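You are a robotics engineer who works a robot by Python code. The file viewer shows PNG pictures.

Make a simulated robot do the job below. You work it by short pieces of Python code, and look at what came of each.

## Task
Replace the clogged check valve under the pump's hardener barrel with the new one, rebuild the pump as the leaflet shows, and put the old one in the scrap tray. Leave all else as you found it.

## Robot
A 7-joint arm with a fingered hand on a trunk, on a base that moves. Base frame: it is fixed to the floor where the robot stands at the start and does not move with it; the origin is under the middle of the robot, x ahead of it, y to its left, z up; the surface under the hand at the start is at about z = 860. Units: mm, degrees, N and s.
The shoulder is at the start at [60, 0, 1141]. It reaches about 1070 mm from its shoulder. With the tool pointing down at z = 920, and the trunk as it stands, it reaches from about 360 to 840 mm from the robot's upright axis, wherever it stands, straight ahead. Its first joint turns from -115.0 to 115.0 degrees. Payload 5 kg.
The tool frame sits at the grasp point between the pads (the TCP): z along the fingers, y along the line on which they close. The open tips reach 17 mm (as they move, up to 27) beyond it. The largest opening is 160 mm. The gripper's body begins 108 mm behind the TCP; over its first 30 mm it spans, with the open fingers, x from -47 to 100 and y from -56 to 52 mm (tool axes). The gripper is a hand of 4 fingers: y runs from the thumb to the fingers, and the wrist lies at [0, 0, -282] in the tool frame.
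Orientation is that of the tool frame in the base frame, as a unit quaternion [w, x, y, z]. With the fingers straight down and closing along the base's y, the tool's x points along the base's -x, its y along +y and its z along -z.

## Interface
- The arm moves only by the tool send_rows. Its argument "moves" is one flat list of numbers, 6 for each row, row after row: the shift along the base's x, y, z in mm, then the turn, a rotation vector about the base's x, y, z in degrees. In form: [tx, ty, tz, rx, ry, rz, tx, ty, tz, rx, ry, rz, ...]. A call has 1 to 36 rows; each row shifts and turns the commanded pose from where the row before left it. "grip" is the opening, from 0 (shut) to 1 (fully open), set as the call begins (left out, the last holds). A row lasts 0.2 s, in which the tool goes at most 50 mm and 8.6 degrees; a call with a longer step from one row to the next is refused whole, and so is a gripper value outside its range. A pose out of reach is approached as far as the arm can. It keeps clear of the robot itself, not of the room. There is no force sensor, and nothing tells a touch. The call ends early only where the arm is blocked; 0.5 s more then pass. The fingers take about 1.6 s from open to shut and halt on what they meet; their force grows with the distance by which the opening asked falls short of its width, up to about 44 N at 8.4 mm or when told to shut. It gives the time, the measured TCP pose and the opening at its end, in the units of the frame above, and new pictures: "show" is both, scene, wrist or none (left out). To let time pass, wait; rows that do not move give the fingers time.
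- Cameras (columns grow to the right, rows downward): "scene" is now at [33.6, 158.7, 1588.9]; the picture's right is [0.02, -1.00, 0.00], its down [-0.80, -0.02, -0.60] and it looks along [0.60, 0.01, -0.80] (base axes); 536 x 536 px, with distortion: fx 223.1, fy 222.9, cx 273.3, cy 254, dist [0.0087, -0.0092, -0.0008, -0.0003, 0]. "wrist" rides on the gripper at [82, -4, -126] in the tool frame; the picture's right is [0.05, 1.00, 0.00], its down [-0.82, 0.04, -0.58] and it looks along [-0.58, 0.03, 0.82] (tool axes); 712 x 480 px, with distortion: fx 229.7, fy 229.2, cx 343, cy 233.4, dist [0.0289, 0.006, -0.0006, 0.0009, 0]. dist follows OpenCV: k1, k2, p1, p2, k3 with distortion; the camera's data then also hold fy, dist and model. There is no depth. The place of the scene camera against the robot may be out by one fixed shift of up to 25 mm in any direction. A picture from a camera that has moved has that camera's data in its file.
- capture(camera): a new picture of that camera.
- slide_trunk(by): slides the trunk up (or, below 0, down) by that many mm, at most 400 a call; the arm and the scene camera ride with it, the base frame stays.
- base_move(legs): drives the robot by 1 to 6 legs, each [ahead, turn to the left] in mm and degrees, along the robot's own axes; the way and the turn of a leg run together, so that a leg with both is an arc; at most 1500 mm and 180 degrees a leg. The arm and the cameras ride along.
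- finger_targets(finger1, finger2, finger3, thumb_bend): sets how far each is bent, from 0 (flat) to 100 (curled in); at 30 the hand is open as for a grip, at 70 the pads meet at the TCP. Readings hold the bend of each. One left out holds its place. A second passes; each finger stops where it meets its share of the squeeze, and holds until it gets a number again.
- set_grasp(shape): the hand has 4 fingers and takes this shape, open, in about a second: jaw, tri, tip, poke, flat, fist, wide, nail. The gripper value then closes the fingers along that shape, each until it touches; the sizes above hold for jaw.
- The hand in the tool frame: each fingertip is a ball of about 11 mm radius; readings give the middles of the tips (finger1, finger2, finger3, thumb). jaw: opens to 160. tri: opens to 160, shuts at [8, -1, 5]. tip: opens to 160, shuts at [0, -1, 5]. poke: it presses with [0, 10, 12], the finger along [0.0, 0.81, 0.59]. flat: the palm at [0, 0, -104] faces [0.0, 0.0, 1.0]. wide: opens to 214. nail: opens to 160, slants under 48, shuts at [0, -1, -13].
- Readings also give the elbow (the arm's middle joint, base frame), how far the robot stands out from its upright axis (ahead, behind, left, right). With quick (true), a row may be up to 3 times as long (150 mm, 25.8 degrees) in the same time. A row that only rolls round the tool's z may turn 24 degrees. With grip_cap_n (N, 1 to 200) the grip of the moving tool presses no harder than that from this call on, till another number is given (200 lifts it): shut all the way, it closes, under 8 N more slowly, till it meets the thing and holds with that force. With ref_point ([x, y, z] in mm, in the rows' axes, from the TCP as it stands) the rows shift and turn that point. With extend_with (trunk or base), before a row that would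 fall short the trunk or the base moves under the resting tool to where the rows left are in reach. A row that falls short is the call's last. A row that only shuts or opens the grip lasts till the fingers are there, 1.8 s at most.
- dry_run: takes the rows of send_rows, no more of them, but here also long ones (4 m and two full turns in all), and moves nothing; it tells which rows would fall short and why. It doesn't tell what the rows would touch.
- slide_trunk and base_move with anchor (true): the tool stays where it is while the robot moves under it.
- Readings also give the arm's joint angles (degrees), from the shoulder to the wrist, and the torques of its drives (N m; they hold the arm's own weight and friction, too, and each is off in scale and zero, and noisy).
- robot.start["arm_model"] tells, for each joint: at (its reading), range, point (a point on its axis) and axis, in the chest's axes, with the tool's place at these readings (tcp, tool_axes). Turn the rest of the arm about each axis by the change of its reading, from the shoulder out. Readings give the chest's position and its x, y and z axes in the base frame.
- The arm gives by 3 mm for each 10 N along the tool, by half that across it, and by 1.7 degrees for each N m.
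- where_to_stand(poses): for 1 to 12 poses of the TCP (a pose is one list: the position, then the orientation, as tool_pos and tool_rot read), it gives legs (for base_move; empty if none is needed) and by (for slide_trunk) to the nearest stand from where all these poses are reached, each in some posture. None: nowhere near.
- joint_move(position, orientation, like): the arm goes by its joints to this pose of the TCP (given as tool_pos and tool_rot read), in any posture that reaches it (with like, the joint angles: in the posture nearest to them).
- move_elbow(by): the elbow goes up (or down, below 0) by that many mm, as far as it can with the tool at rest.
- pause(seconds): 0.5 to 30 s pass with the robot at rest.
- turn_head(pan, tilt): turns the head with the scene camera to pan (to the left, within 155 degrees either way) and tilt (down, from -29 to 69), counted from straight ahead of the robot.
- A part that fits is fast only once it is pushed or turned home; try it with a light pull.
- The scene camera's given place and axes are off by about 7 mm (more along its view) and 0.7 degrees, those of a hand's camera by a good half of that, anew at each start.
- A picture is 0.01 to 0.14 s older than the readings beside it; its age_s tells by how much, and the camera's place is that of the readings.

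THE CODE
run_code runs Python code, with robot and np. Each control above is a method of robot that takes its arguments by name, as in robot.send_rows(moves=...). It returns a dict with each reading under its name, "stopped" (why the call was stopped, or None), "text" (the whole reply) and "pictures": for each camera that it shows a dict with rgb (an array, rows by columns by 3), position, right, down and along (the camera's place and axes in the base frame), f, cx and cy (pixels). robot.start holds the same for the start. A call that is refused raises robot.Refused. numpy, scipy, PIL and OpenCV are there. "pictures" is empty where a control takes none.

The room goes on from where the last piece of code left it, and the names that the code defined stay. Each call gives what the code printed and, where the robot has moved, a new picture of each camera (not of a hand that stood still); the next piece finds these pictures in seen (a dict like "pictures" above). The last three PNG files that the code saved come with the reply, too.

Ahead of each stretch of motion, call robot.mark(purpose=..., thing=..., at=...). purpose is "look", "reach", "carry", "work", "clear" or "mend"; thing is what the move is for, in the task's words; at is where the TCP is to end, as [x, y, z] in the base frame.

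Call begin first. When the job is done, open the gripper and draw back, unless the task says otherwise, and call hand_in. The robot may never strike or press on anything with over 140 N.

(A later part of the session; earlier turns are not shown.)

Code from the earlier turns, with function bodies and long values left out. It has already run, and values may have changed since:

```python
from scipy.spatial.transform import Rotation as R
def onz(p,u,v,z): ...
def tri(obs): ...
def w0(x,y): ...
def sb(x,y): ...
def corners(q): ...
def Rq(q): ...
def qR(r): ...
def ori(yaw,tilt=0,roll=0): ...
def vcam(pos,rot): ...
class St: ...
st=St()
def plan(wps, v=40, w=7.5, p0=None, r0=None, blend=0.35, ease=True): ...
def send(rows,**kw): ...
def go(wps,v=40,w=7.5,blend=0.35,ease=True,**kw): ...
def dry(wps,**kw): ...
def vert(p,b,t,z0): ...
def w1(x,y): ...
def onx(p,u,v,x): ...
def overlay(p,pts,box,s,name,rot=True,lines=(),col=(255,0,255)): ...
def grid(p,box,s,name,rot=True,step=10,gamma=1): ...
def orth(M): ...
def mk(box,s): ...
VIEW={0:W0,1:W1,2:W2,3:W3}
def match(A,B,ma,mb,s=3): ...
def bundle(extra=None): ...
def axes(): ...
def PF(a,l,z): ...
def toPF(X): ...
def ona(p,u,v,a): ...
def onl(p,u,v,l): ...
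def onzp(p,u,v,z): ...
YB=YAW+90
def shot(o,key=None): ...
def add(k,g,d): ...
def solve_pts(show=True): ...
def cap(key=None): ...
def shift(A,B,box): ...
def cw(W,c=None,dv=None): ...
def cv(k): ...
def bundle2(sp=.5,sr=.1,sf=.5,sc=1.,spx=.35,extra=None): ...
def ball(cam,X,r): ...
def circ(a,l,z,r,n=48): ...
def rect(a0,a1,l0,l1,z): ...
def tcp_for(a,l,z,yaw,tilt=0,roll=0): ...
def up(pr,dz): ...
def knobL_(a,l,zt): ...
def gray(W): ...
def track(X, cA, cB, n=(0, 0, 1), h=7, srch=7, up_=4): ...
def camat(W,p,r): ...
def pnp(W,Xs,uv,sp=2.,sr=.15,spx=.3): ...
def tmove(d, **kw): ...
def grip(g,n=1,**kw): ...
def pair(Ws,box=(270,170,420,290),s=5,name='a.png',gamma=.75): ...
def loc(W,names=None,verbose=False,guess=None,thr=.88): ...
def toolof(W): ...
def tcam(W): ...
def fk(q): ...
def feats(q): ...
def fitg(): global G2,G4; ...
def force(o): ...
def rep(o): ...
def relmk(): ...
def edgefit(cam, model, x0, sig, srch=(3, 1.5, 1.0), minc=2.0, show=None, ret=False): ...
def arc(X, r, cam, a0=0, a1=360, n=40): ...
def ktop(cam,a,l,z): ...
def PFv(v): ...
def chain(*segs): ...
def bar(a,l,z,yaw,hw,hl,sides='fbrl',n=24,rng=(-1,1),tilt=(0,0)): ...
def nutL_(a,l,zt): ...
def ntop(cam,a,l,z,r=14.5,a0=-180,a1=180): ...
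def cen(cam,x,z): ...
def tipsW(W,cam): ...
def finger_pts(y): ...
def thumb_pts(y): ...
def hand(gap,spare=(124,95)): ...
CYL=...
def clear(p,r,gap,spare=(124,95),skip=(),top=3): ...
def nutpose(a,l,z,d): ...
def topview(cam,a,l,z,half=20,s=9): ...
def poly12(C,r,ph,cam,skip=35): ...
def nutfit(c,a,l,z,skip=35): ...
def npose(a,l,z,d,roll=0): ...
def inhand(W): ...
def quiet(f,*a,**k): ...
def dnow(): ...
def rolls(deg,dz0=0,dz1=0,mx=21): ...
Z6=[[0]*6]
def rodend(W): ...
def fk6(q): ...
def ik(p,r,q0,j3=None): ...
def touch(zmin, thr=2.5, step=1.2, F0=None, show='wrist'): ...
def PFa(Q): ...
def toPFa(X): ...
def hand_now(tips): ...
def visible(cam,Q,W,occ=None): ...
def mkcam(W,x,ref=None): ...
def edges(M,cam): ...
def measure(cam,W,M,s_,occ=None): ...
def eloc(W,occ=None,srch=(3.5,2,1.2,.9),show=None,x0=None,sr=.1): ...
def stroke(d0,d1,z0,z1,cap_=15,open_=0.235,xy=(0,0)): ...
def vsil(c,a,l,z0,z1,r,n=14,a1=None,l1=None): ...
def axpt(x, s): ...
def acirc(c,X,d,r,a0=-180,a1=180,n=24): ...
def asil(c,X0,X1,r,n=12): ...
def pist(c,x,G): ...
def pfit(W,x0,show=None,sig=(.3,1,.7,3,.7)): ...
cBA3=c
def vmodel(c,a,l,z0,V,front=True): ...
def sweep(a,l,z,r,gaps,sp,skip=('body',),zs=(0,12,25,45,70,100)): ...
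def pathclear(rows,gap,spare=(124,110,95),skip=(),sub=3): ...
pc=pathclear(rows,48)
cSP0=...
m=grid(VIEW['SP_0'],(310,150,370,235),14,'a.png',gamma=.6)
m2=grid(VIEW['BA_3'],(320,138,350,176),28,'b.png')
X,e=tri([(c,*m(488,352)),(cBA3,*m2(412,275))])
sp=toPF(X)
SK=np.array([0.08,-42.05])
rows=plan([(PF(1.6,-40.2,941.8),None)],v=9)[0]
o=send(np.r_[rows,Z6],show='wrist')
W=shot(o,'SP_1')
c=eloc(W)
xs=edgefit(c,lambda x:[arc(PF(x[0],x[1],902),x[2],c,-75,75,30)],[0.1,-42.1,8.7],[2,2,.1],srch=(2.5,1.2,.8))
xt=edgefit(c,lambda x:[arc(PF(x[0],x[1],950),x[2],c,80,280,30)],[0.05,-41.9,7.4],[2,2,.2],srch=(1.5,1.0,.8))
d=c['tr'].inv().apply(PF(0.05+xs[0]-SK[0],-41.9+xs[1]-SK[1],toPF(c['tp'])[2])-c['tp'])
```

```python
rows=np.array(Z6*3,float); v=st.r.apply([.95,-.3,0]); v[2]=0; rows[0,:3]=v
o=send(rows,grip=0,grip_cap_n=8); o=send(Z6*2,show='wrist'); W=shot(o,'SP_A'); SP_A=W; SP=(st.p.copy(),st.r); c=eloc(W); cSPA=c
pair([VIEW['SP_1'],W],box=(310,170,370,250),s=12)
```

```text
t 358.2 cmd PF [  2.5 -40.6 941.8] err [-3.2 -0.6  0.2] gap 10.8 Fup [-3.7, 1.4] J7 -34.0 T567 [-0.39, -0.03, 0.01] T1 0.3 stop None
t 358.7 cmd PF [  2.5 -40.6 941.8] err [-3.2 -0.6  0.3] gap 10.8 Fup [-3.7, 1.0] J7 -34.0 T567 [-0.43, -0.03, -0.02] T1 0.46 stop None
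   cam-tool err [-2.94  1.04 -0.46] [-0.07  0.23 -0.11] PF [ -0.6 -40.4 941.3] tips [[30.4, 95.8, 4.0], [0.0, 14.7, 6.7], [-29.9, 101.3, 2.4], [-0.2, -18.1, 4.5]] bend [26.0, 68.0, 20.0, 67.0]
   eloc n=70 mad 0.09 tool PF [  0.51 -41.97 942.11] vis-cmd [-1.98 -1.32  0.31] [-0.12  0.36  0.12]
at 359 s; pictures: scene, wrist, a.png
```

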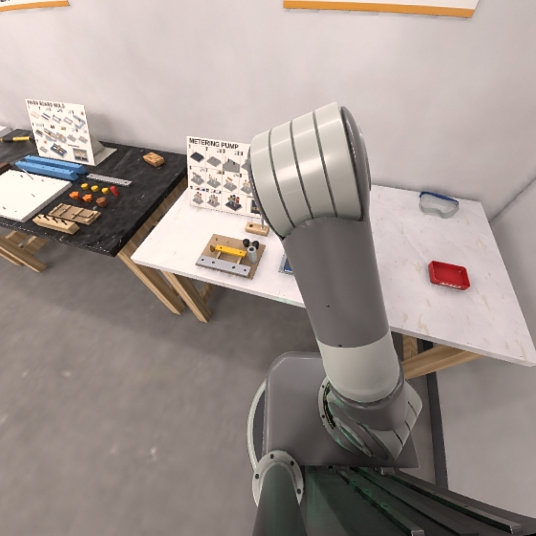

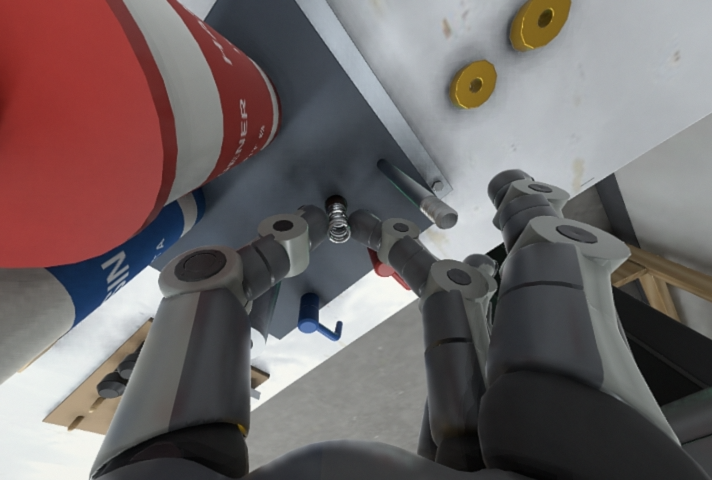

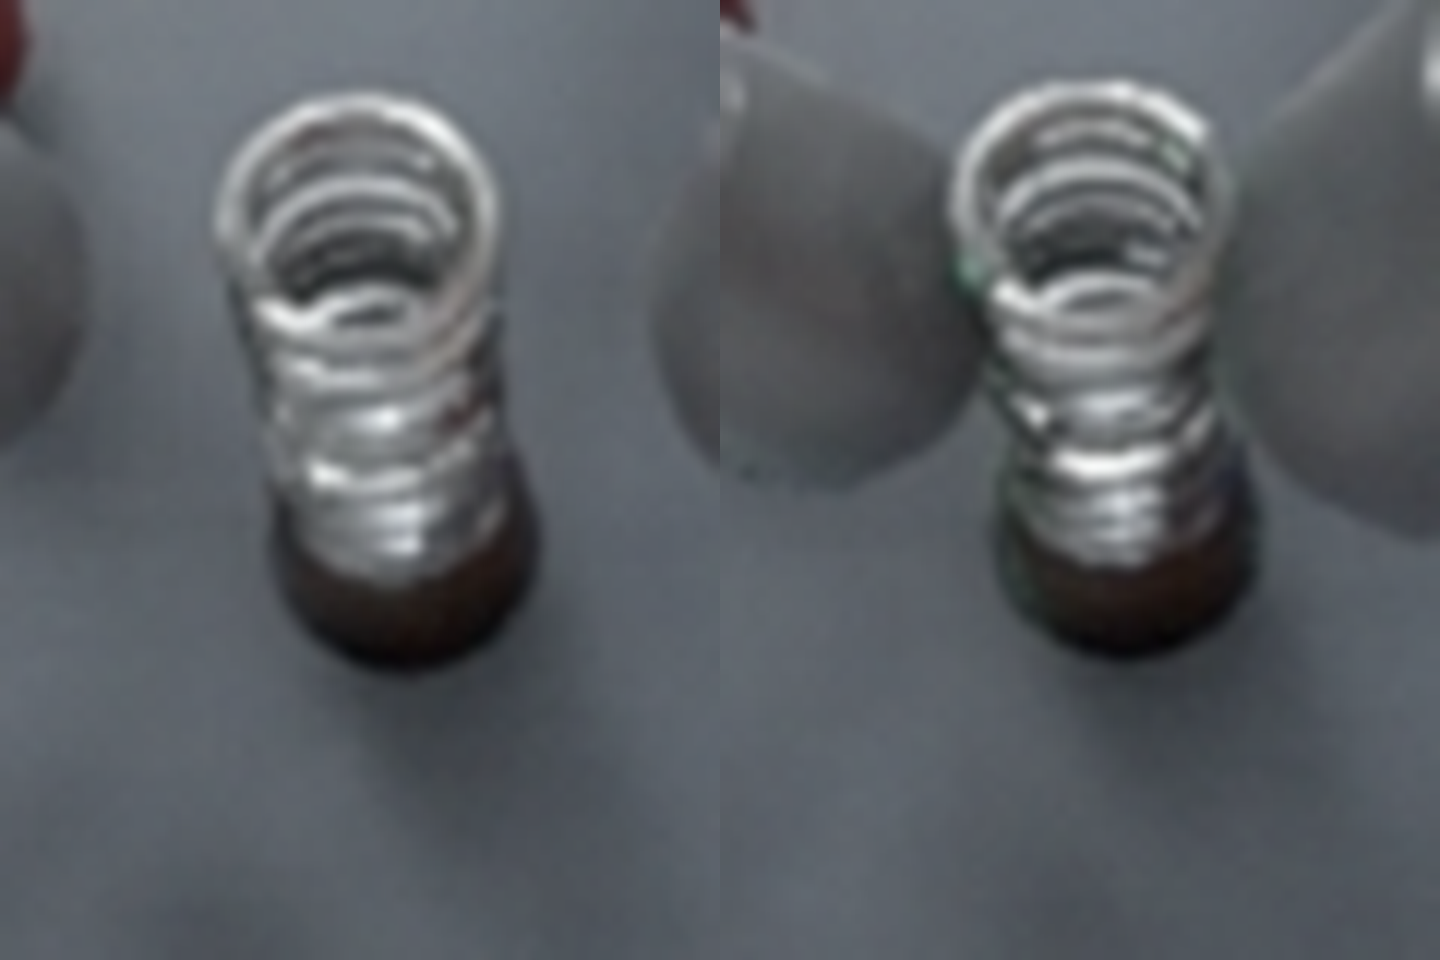

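```python
robot.mark(purpose='carry',thing='spring',at=[float(x) for x in PF(3.5,421.2,896)])
p0=st.p.copy()
rows=chain(([(p0+[0,0,16],None)],dict(v=4,ease=False)),([(p0+[0,0,75],None)],dict(v=12,ease=False)))
o=send(np.r_[rows,Z6],show='wrist'); W=shot(o,'SP_2'); c=eloc(W); cSP2=c
pair([SP_A,W],box=(310,165,370,250),s=12,gamma=.6)
```

```text
t 360.9 cmd PF [   2.5  -40.6 1016.8] err [-1.9 -0.5  0.4] gap 10.8 Fup [-2.0, 0.7] J7 -27.6 T567 [-0.44, -0.02, 0.05] T1 0.84 stop None
   cam-tool err [-2.59  0.64  0.62] [-0.06  0.19  0.07] PF [  -0.2  -40.7 1017.4] tips [[30.4, 95.8, 4.0], [0.0, 14.7, 6.7], [-29.9, 101.3, 2.4], [-0.2, -18.1, 4.5]] bend [26.0, 68.0, 20.0, 67.0]
   eloc n=179 mad 0.07 tool PF [   0.35  -41.83 1016.39] vis-cmd [-2.14 -1.18 -0.41] [-0.02 -0.03  0.07]
at 361 s; pictures: scene, wrist, a.png
```

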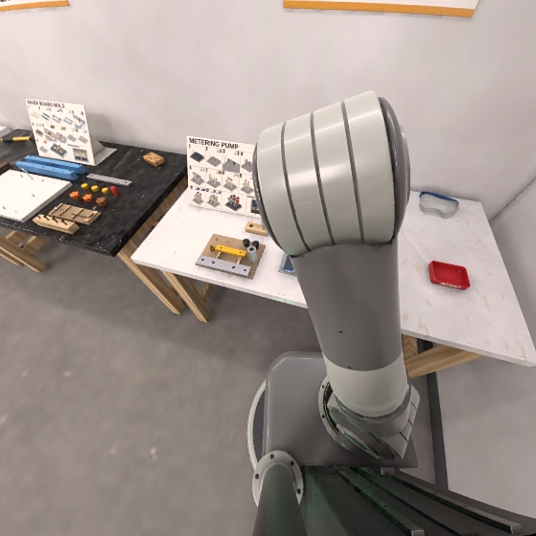

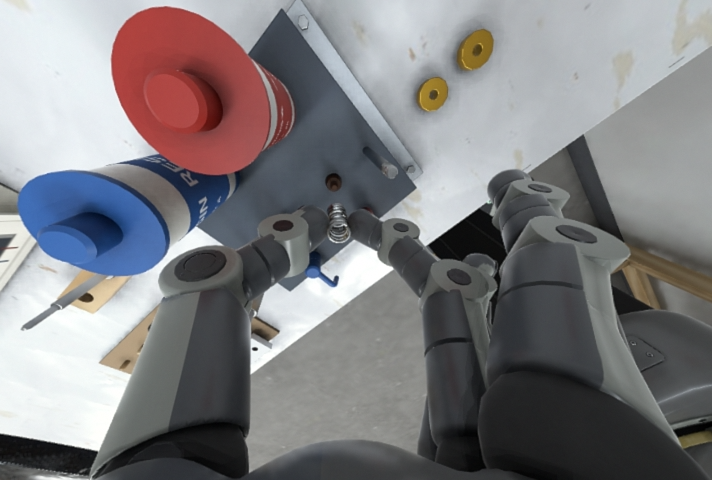

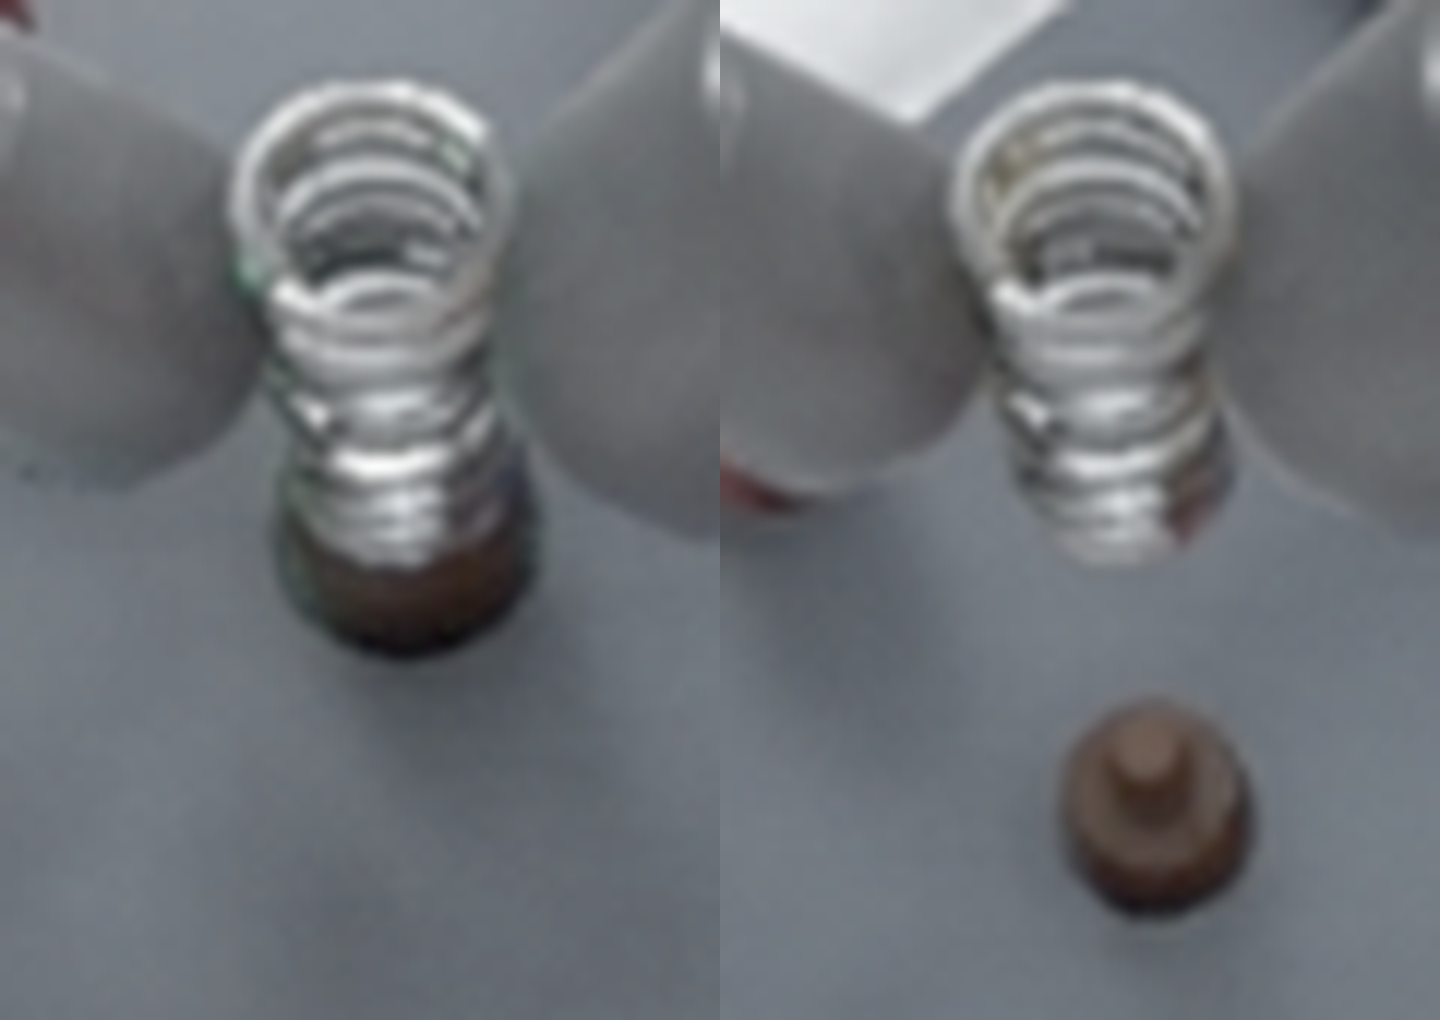

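```python
c=cSP2
f=lambda y:[arc(PF(SK[0],SK[1],y[0]),y[1],c,-170,170,40),arc(PF(SK[0],SK[1],y[2]),2.3,c,-170,170,20),arc(PF(SK[0],SK[1],902),8.7,c,-80,80,20)]
y=edgefit(c,f,[914,7.6,927],[4,.4,4],srch=(1.5,1,.8))
overlay(c,[],(320,168,348,198),30,'a.png',lines=f(y))
for pg in ((3.5,421.2),(3.6,371.3)):
  for d in (-80,-70,-60,-50,-40,-30,0,45,80):
    print(pg,d,clear(PF(*pg,895.5),ori(YB+d,-8,3.5),28,spare=(124,110,95),skip=('pegA',) if pg[1]>400 else ('pegB',),top=3))
```

```text
edgefit [915.42   7.31 925.69] n 70 / 80 mad 0.15
(3.5, 421.2) -80 [(14.4, 'pegB', 'th_0'), (15.4, 'mat', 'th_0'), (31.4, 'yoke', 'th_0')]
(3.5, 421.2) -70 [(15.4, 'mat', 'th_0'), (16.3, 'pegB', 'th_0'), (35.6, 'yoke', 'th_0')]
(3.5, 421.2) -60 [(15.4, 'mat', 'th_0'), (19.1, 'pegB', 'th_0'), (36.7, 'newV', 'f2_0')]
(3.5, 421.2) -50 [(15.4, 'mat', 'th_0'), (22.6, 'pegB', 'th_0'), (32.3, 'newV', 'f2_0')]
(3.5, 421.2) -40 [(15.4, 'mat', 'th_0'), (21.1, 'plate', 'f1_0'), (26.5, 'pegB', 'th_0')]
(3.5, 421.2) -30 [(9.0, 'plate', 'f1_0'), (15.4, 'mat', 'th_0'), (20.6, 'newV', 'f2_0')]
(3.5, 421.2) 0 [(3.6, 'newV', 'f2_0'), (7.6, 'plate', 'f1_0'), (15.4, 'mat', 'th_0')]
(3.5, 421.2) 45 [(4.1, 'plate', 'f3_0'), (7.9, 'yoke', 'f1_0'), (10.1, 'st2', 'f3_0')]
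(3.5, 421.2) 80 [(-0.4, 'yoke', 'f3_0'), (5.9, 'kL', 'f1_0'), (15.2, 'pegB', 'f2_0')]
(3.6, 371.3) -80 [(14.7, 'pegA', 'f2_0'), (15.4, 'mat', 'th_0'), (20.6, 'kL', 'th_1')]
(3.6, 371.3) -70 [(15.4, 'mat', 'th_0'), (16.8, 'pegA', 'f2_0'), (20.2, 'yoke', 'f2_0')]
(3.6, 371.3) -60 [(13.3, 'newV', 'f1_0'), (15.4, 'mat', 'th_0'), (15.9, 'yoke', 'f2_0')]
(3.6, 371.3) -50 [(10.5, 'newV', 'f1_0'), (12.0, 'yoke', 'f2_0'), (14.0, 'plate', 'f1_0')]
(3.6, 371.3) -40 [(8.8, 'yoke', 'f2_0'), (9.1, 'plate', 'f1_0'), (10.6, 'newV', 'f2_0')]
(3.6, 371.3) -30 [(6.5, 'yoke', 'f2_0'), (7.2, 'plate', 'f1_0'), (9.5, 'newV', 'f2_0')]
(3.6, 371.3) 0 [(-0.1, 'plate', 'f3_0'), (3.6, 'yoke', 'f2_0'), (13.1, 'st2', 'f2_0')]
(3.6, 371.3) 45 [(4.2, 'plate', 'f3_0'), (6.9, 'barrel', 'f1_0'), (7.9, 'yoke', 'f1_0')]
(3.6, 371.3) 80 [(-6.6, 'kL', 'f1_0'), (-4.1, 'barrel', 'f3_0'), (-0.4, 'yoke', 'f3_0')]
at 361 s; pictures: a.png
```

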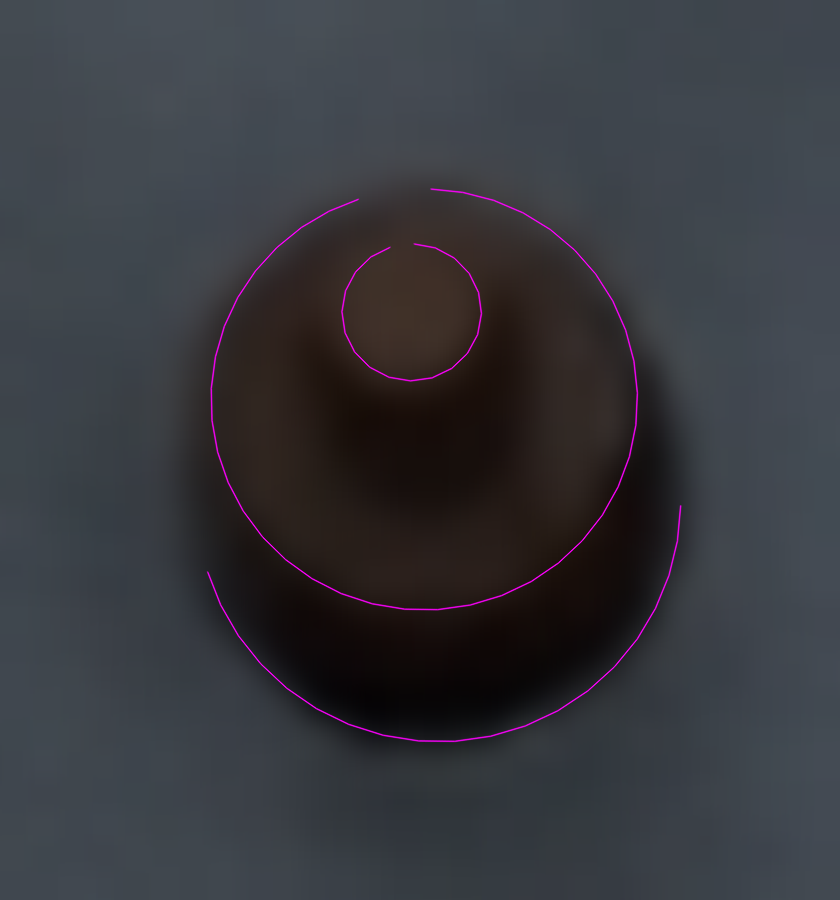

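```python
rS2=ori(YB-40,-8,3.5)
rows=chain(([(PF(0,-42,1092),None),(PF(-10,90,1100),ori(YB+10,-8,3.5)),(PF(4,390,1000),rS2),(PF(5,421,955),None),(PF(5,421,921),None)],dict(v=36,w=8)))
print(robot.dry_run(moves=[round(float(x),3) for x in rows.ravel()])['text'],len(rows)); pc=pathclear(rows,12); print(pc)
if pc[0][0]>8:
    o=send(np.r_[rows,Z6,Z6],show='wrist'); W=shot(o,'SP_3'); c=eloc(W,show='b.png'); cSP3=c
    pair([SP_A,W],box=(310,165,370,250),s=12,gamma=.8)
```

```text
every row is in reach
fingertips at the last pose, as now bent (base frame): [[561.0, 491.0, 928.0], [632.0, 442.0, 917.0], [607.0, 530.0, 921.0], [651.0, 415.0, 917.0]] 19
[(25.0, 'tieR', 'f2_0', 0), (29.4, 'rodB', 'th_0', 4), (30.1, 'pegA', 'f2_0', 18), (39.2, 'lidR', 'th_0', 1)]
t 365.2 cmd PF [  5. 421. 921.] err [-2.8  0.2  2.1] gap 10.7 Fup [-1.7, 2.3] J7 111.8 T567 [0.01, -0.11, -0.04] T1 0.15 stop None
   cam-tool err [-2.48  0.51  0.68] [0.1  0.03 0.19] PF [  2.5 420.9 921.7] tips [[29.9, 95.7, 3.2], [0.0, 14.7, 6.7], [-29.9, 101.3, 2.4], [-0.2, -18.1, 4.5]] bend [26.0, 68.0, 20.0, 67.0]
   eloc n=65 mad 0.14 tool PF [  1.97 419.83 921.7 ] vis-cmd [-3.03 -1.17  0.7 ] [0.11 0.16 0.  ]
at 365 s; pictures: scene, wrist, b.png, a.png
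```

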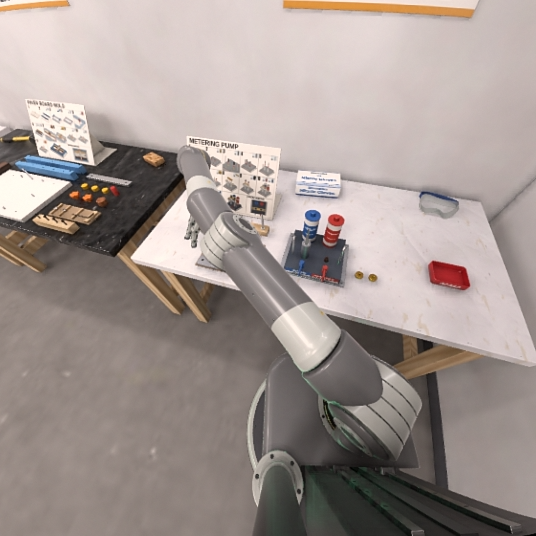

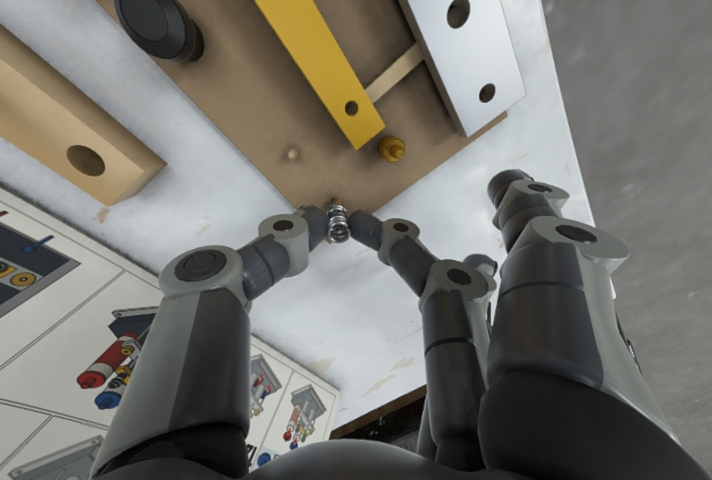

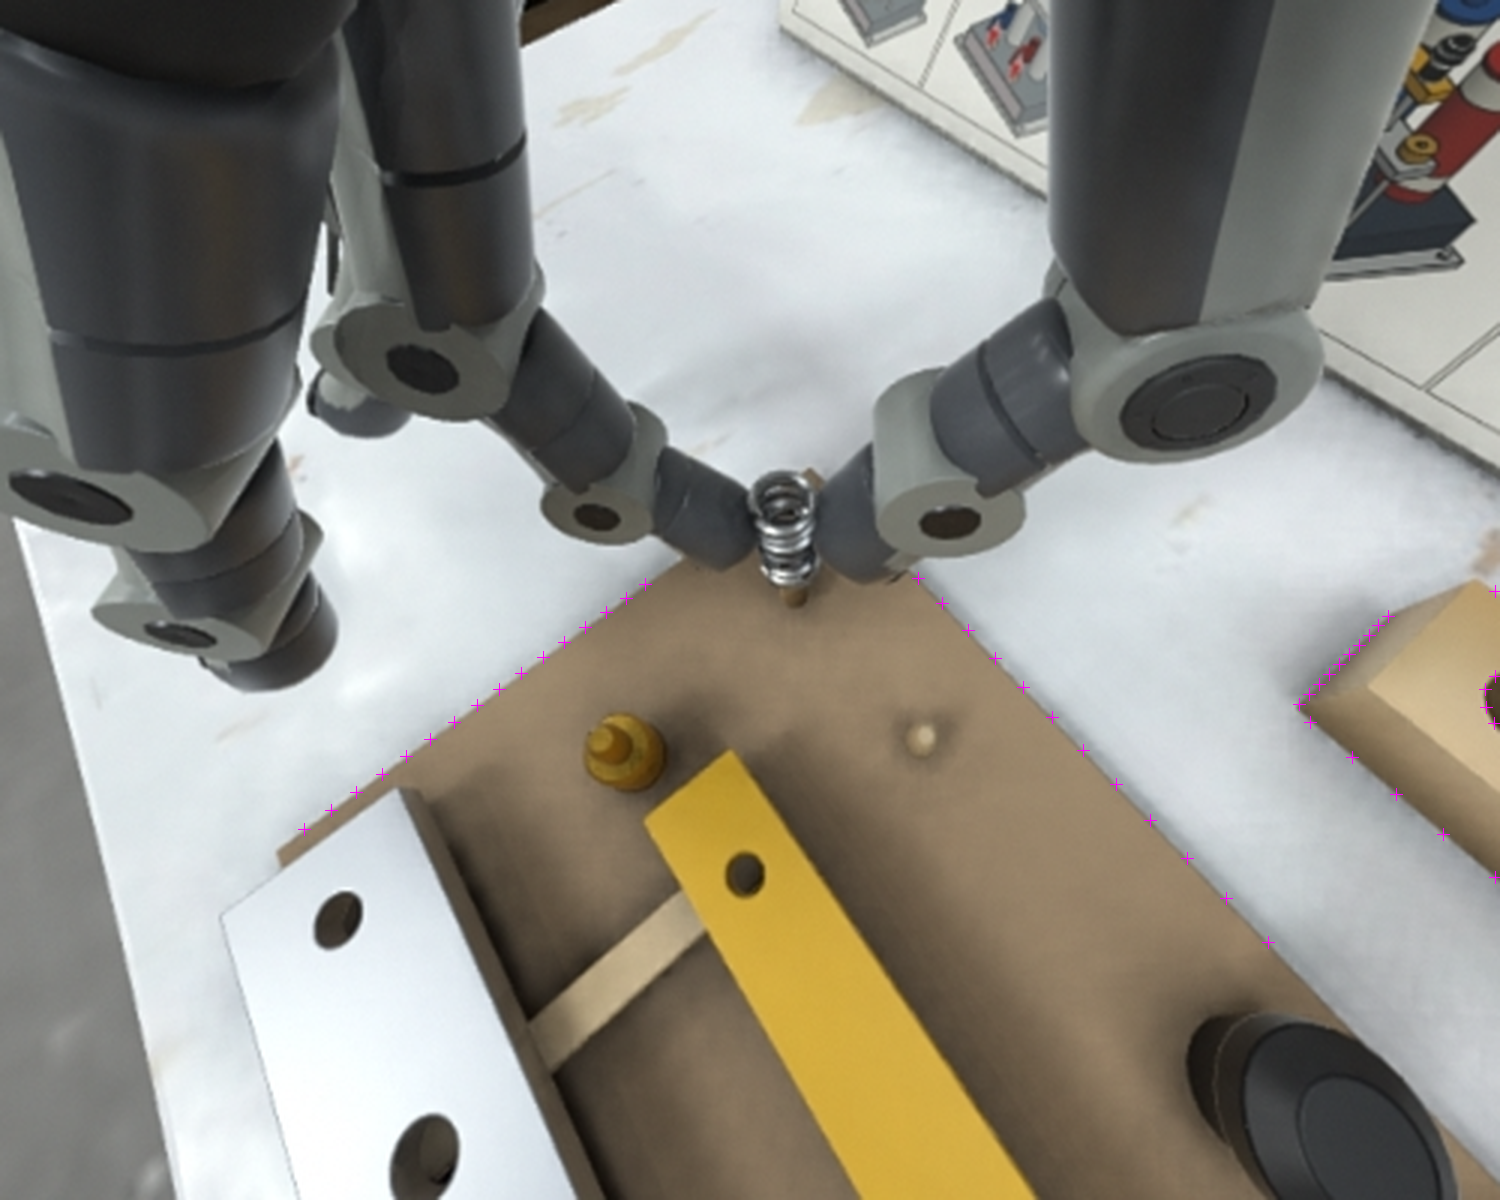

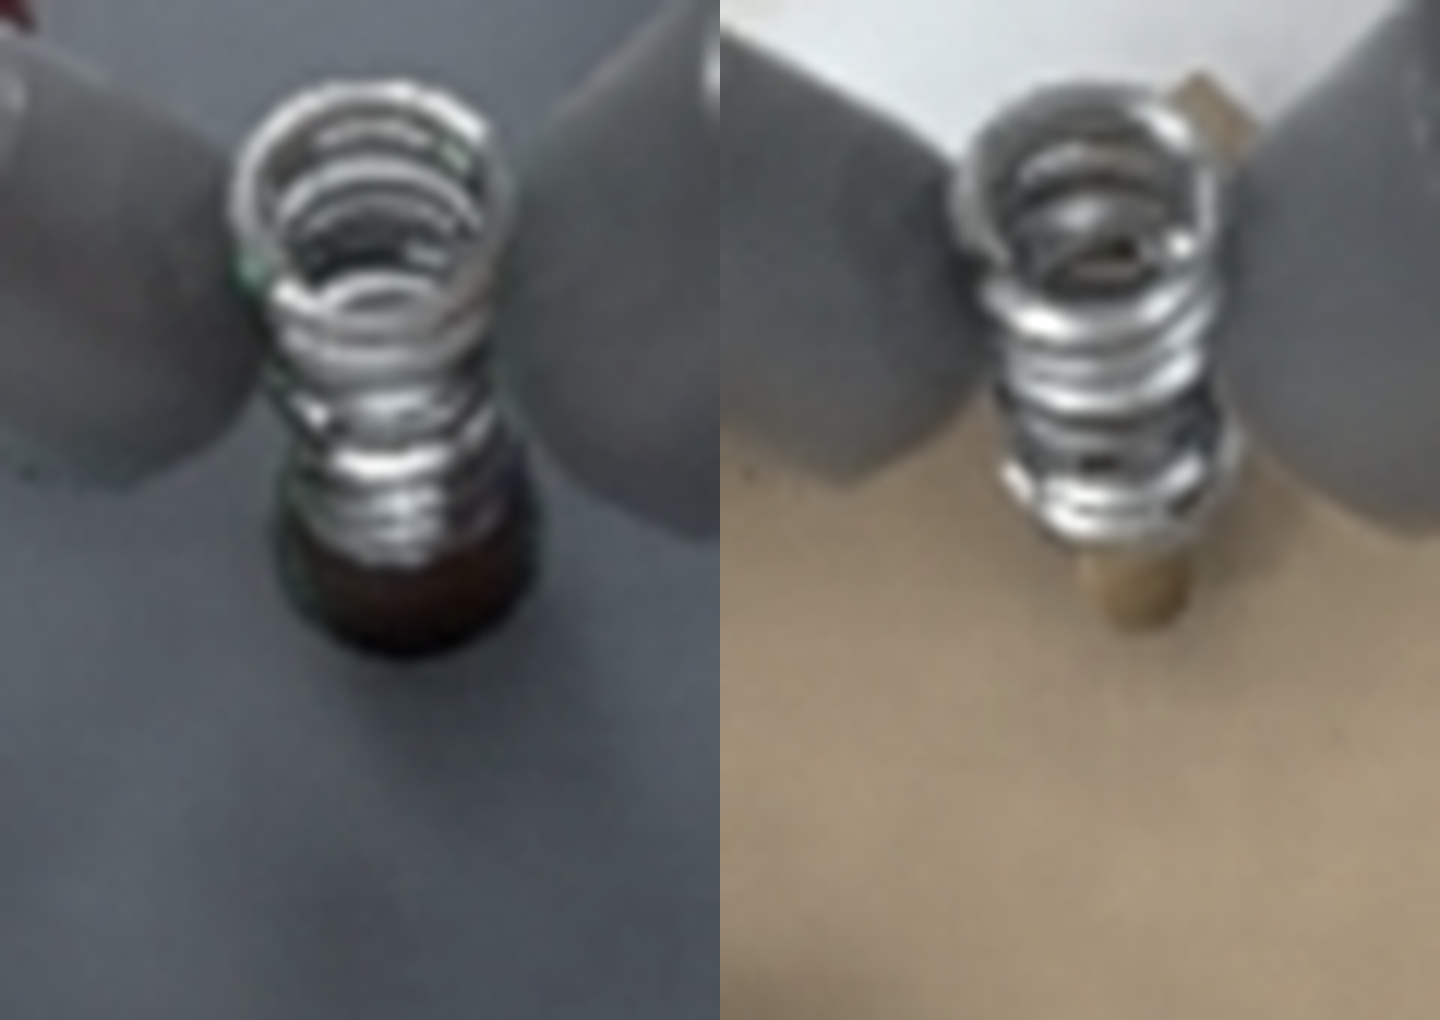

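```python
c=cSP3
xp=edgefit(c,lambda x:[arc(PF(x[0],x[1],868.1),x[2],c,-85,85,20)]+vsil(c,x[0],x[1],868.5,873,x[2],5),[3.5,421.2,3.6],[2,2,.3],srch=(2,1.2,.8))
def spfit(W,x0=(0,0,-8,-3.5)):
    tc=tcam(W)
    f=lambda y:[acirc(tc,axpt(y,-8.3)[0],axpt(y,0)[1],7.15,95,265,24),acirc(tc,axpt(y,27)[0],axpt(y,0)[1],7.15,-85,85,24)]
    y=edgefit(tc,f,x0,[1,1,3,3],srch=(1.2,.9,.8)); return y,f(y),tc
print('vertical in tool',st.r.inv().apply([0,0,-1]))
v=st.r.inv().apply([0,0,-1]); x0=(0,0,np.degrees(np.arctan(v[0]/v[2])),np.degrees(np.arctan(v[1]/v[2])))
ya,_,_=spfit(SP_A,x0); yb,L,tc=spfit(VIEW['SP_3'],x0)
print('bottom at grasp',toPF(cSPA['tp']+cSPA['tr'].apply(axpt(ya,27)[0])).round(2),' now',toPF(c['tp']+c['tr'].apply(axpt(yb,27)[0])).round(2))
overlay(c,[],(315,190,360,250),20,'a.png',lines=[circ(xp[0],xp[1],868.1,xp[2])]+[c['tp']+c['tr'].apply(l) for l in L])
f=lambda y:[arc(PF(y[0],y[1],y[2]),7.7,c,-180,180,40),arc(PF(y[0],y[1],y[3]),2.3,c,-170,170,20)]
yv=edgefit(c,f,[-54.1,410.5,890.6,903],[2,2,.3,1],srch=(2,1.2,.8))
overlay(c,[],(372,130,412,168),24,'b.png',lines=f(yv)+[circ(yv[0],yv[1],868.1,7.7)])
```

```text
edgefit [  3.07 420.88   3.95] n 24 / 30 mad 0.06
vertical in tool [-0.14 -0.06  0.99]
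   edgefit [-0.14 -0.63 -8.38 -3.22] n 40 / 48 mad 0.11
   edgefit [ 0.08 -0.62 -9.44 -3.47] n 37 / 48 mad 0.12
bottom at grasp [  0.49 -41.51 915.06]  now [  2.72 419.92 894.68]
   edgefit [-54.65 410.13 890.76 905.72] n 42 / 60 mad 0.16
at 365 s; pictures: a.png, b.png
```

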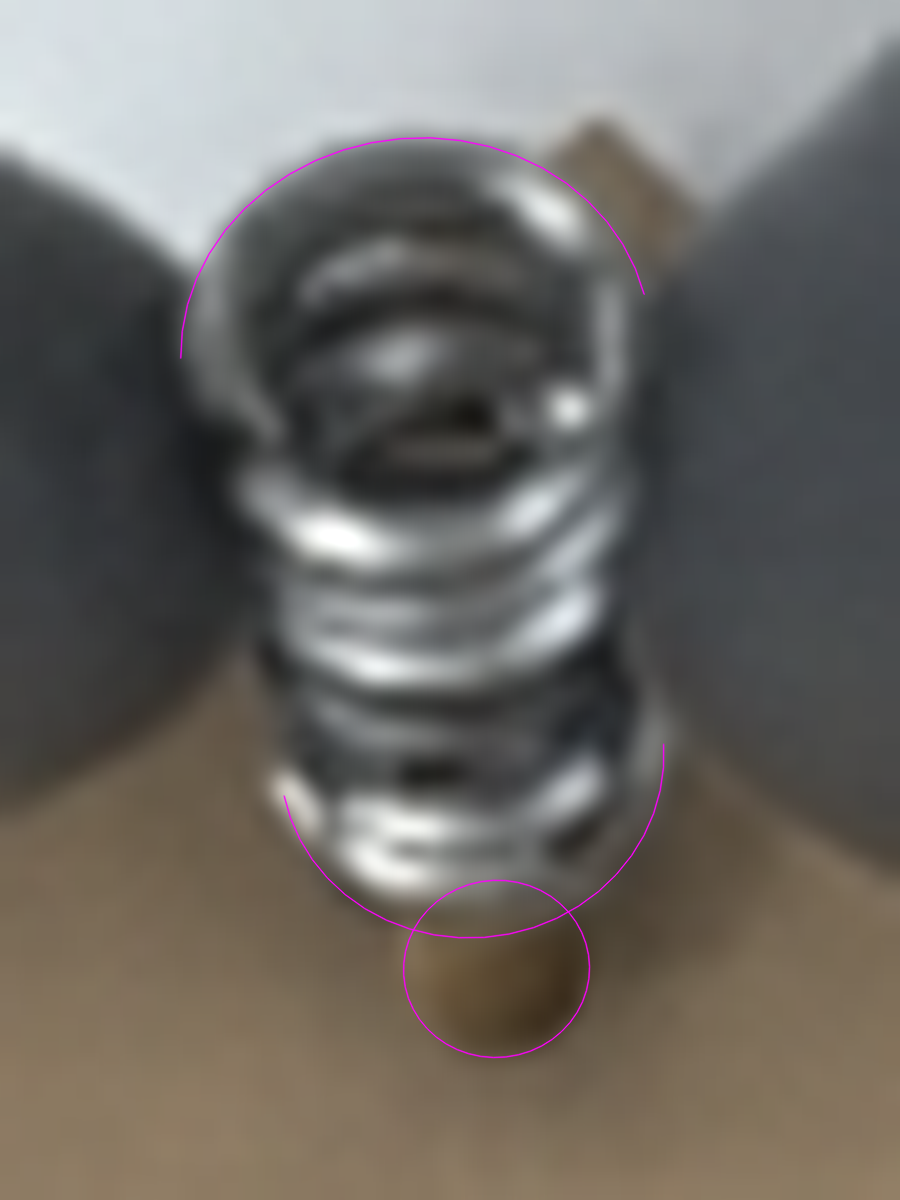

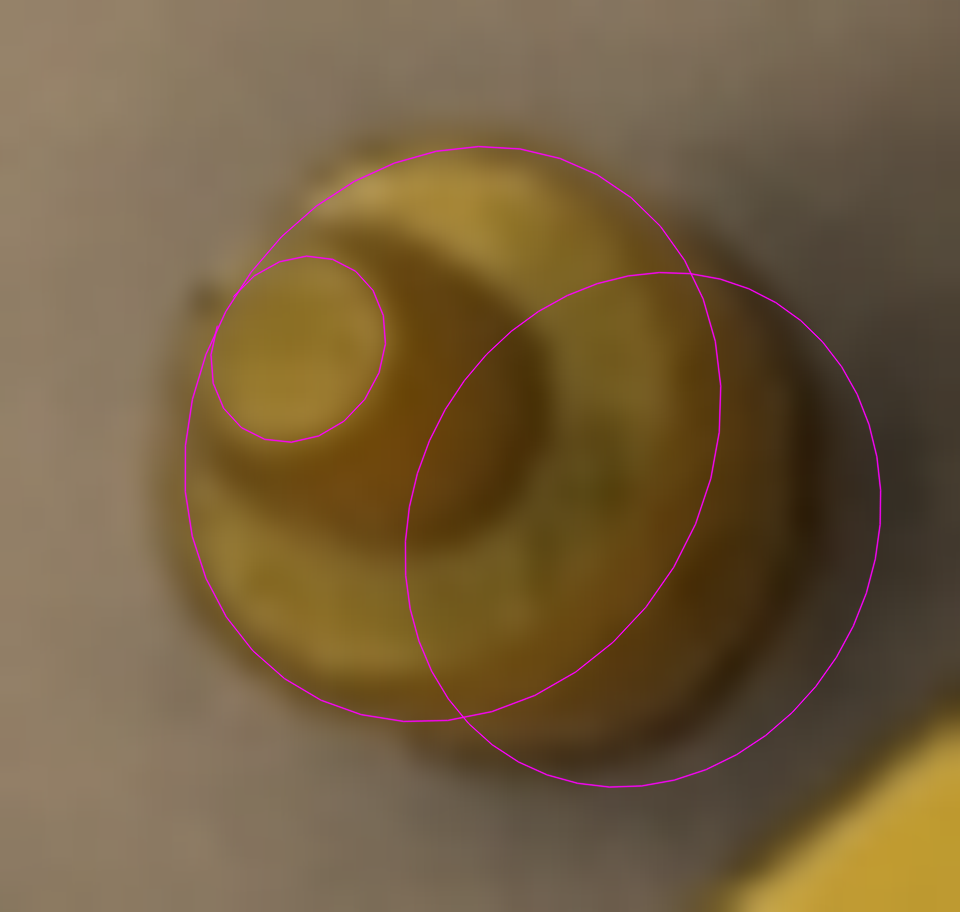

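```python
p0=st.p.copy()
rows=plan([(p0+PFv([.6,1.0,-7]),None),(p0+PFv([.6,1.0,-24]),None)],v=4)[0]
o=send(np.r_[rows,Z6],show='wrist'); W1=shot(o,'SP_4')
o=touch(893.4,thr=2.5,step=1.2); W=shot(o,'SP_B'); SP_B=W
pair([VIEW['SP_3'],W1,W],box=(315,180,360,250),s=11,gamma=.8)
```

```text
t 367.1 cmd PF [  5.6 422.  897. ] err [-1.9 -0.5  0.6] gap 10.7 Fup [-1.6, 1.9] J7 110.5 T567 [0.09, -0.07, -0.08] T1 0.04 stop None
   cam-tool err [-1.57 -0.33  1.86] [ 0.12 -0.04  0.09] PF [  4.2 421.3 898.9] tips [[29.9, 95.7, 3.2], [0.0, 14.7, 6.7], [-29.9, 101.3, 2.4], [-0.2, -18.1, 4.5]] bend [26.0, 68.0, 20.0, 67.0]
   z 895.8 dF [-0.4  0.8]
   z 894.6 dF [0.3 1.3]
   z 893.4 dF [2.7 1.7]
   cam-tool err [-2.28 -1.15  1.65] [ 0.11 -0.04  0.23] PF [  3.7 420.3 895. ] tips [[30.5, 96.0, 4.8], [0.0, 14.7, 6.7], [-29.9, 101.3, 2.4], [-0.2, -18.1, 4.5]] bend [26.0, 68.0, 20.0, 67.0]
at 369 s; pictures: scene, wrist, a.png
```

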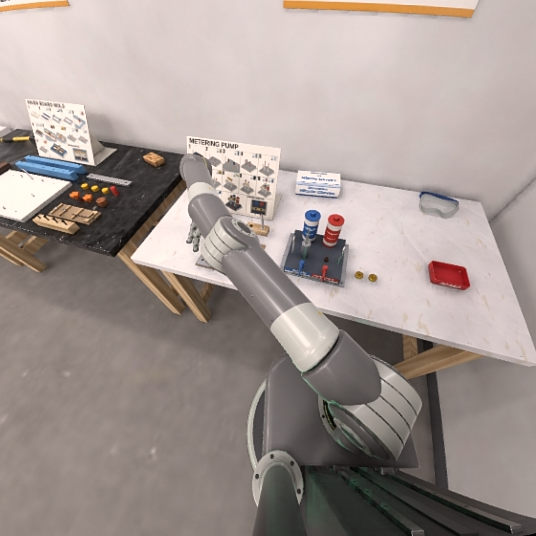

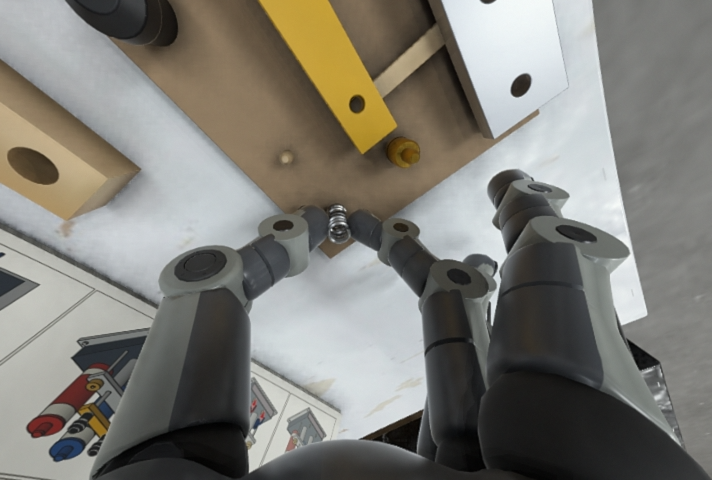

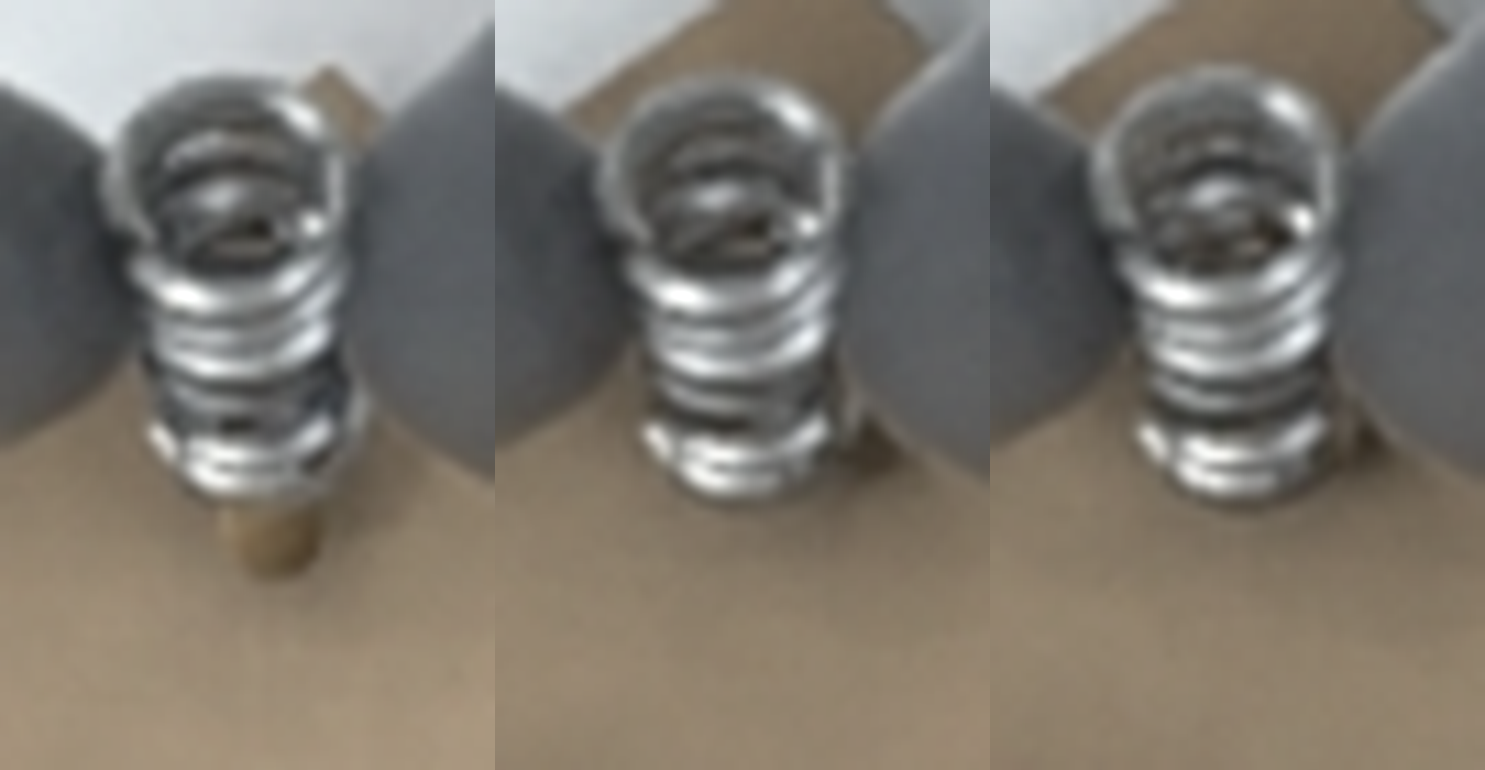

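```python
SPm=(st.p.copy(),st.r); cSPB=eloc(SP_B)
rV=ori(YB+45.5,-13.5,2.5)
print(clear(PF(SK[0],SK[1],916.8),rV,28,spare=(124,110,95),top=6))
robot.mark(purpose='clear',thing='spring',at=[float(x) for x in PF(5.6,422,935)])
o=send(np.r_[Z6,Z6,plan([(st.p+[0,0,38],None)],v=14)[0]],grip=0.18,show='wrist'); SP_C=shot(o,'SP_C')
CYL['pegA']=(3.1,420.9,7.3,868,904)
robot.mark(purpose='reach',thing='old check valve',at=[float(x) for x in PF(2,-41,917)])
rows=chain(([(PF(4,400,985),None),(PF(-10,110,1095),ori(YB+10,-11,3)),(PF(2.2,-40.8,1090),rV),(PF(2.2,-40.8,1030),None),(PF(2.2,-40.8,948),None)],dict(v=36,w=8)))
pc=pathclear(rows,29); print(pc,len(rows))
if pc[0][0]>7:
    o=send(np.r_[rows,Z6],show='wrist'); W=shot(o,'OV_0'); c=eloc(W); cOV0=c
    grid(W,(310,170,370,245),14,'a.png',gamma=.55)
grid(SP_C,(300,160,420,250),10,'b.png')
```

```text
eloc n=56 mad 0.10 tool PF [  2.7  421.03 894.84] vis-cmd [-2.9  -0.97  1.44] [0.15 0.03 0.04]
[(2.7, 'body', 'th_0'), (9.6, 'tieR', 'f1_2'), (10.8, 'rodB', 'body'), (11.0, 'barB', 'th_2'), (12.0, 'spR', 'f2_1'), (17.2, 'lidR', 'cam')]
t 371.4 cmd PF [  5.6 422.  931.4] err [-2.6 -1.9  1.5] gap 29.4 Fup [-1.0, 2.2] J7 113.1 T567 [0.19, -0.25, 0.02] T1 0.72 stop None
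   cam-tool err [-2.   -1.38  0.73] [ 0.11 -0.02  0.19] PF [  4.  420.2 932.1] tips [[30.3, 123.9, -15.0], [-0.6, 24.8, 6.1], [-29.5, 123.7, -14.3], [-0.3, -27.0, 4.5]] bend [2.0, 63.0, 1.0, 63.0]
[(10.5, 'rodB', 'body', 19), (13.9, 'lidB', 'th_1', 18), (17.5, 'tieR', 'f2_0', 17), (26.0, 'pegA', 'f2_0', 0)] 20
t 375.7 cmd PF [  2.2 -40.8 948. ] err [-2.6 -1.7  0. ] gap 29.7 Fup [-11.0, 0.9] J7 -42.0 T567 [-0.48, 0.27, -0.1] T1 0.05 stop None
   cam-tool err [-2.98 -1.83  0.31] [-0.08  0.13  0.2 ] PF [ -0.2 -43.3 948.3] tips [[30.3, 123.9, -15.0], [-0.6, 24.8, 6.1], [-30.1, 125.5, -15.3], [-0.3, -27.0, 4.5]] bend [2.0, 63.0, 1.0, 63.0]
   eloc n=101 mad 0.12 tool PF [ -0.58 -44.11 948.69] vis-cmd [-2.78 -3.31  0.69] [-0.05  0.19  0.28]
at 376 s; pictures: scene, wrist, a.png, b.png
```

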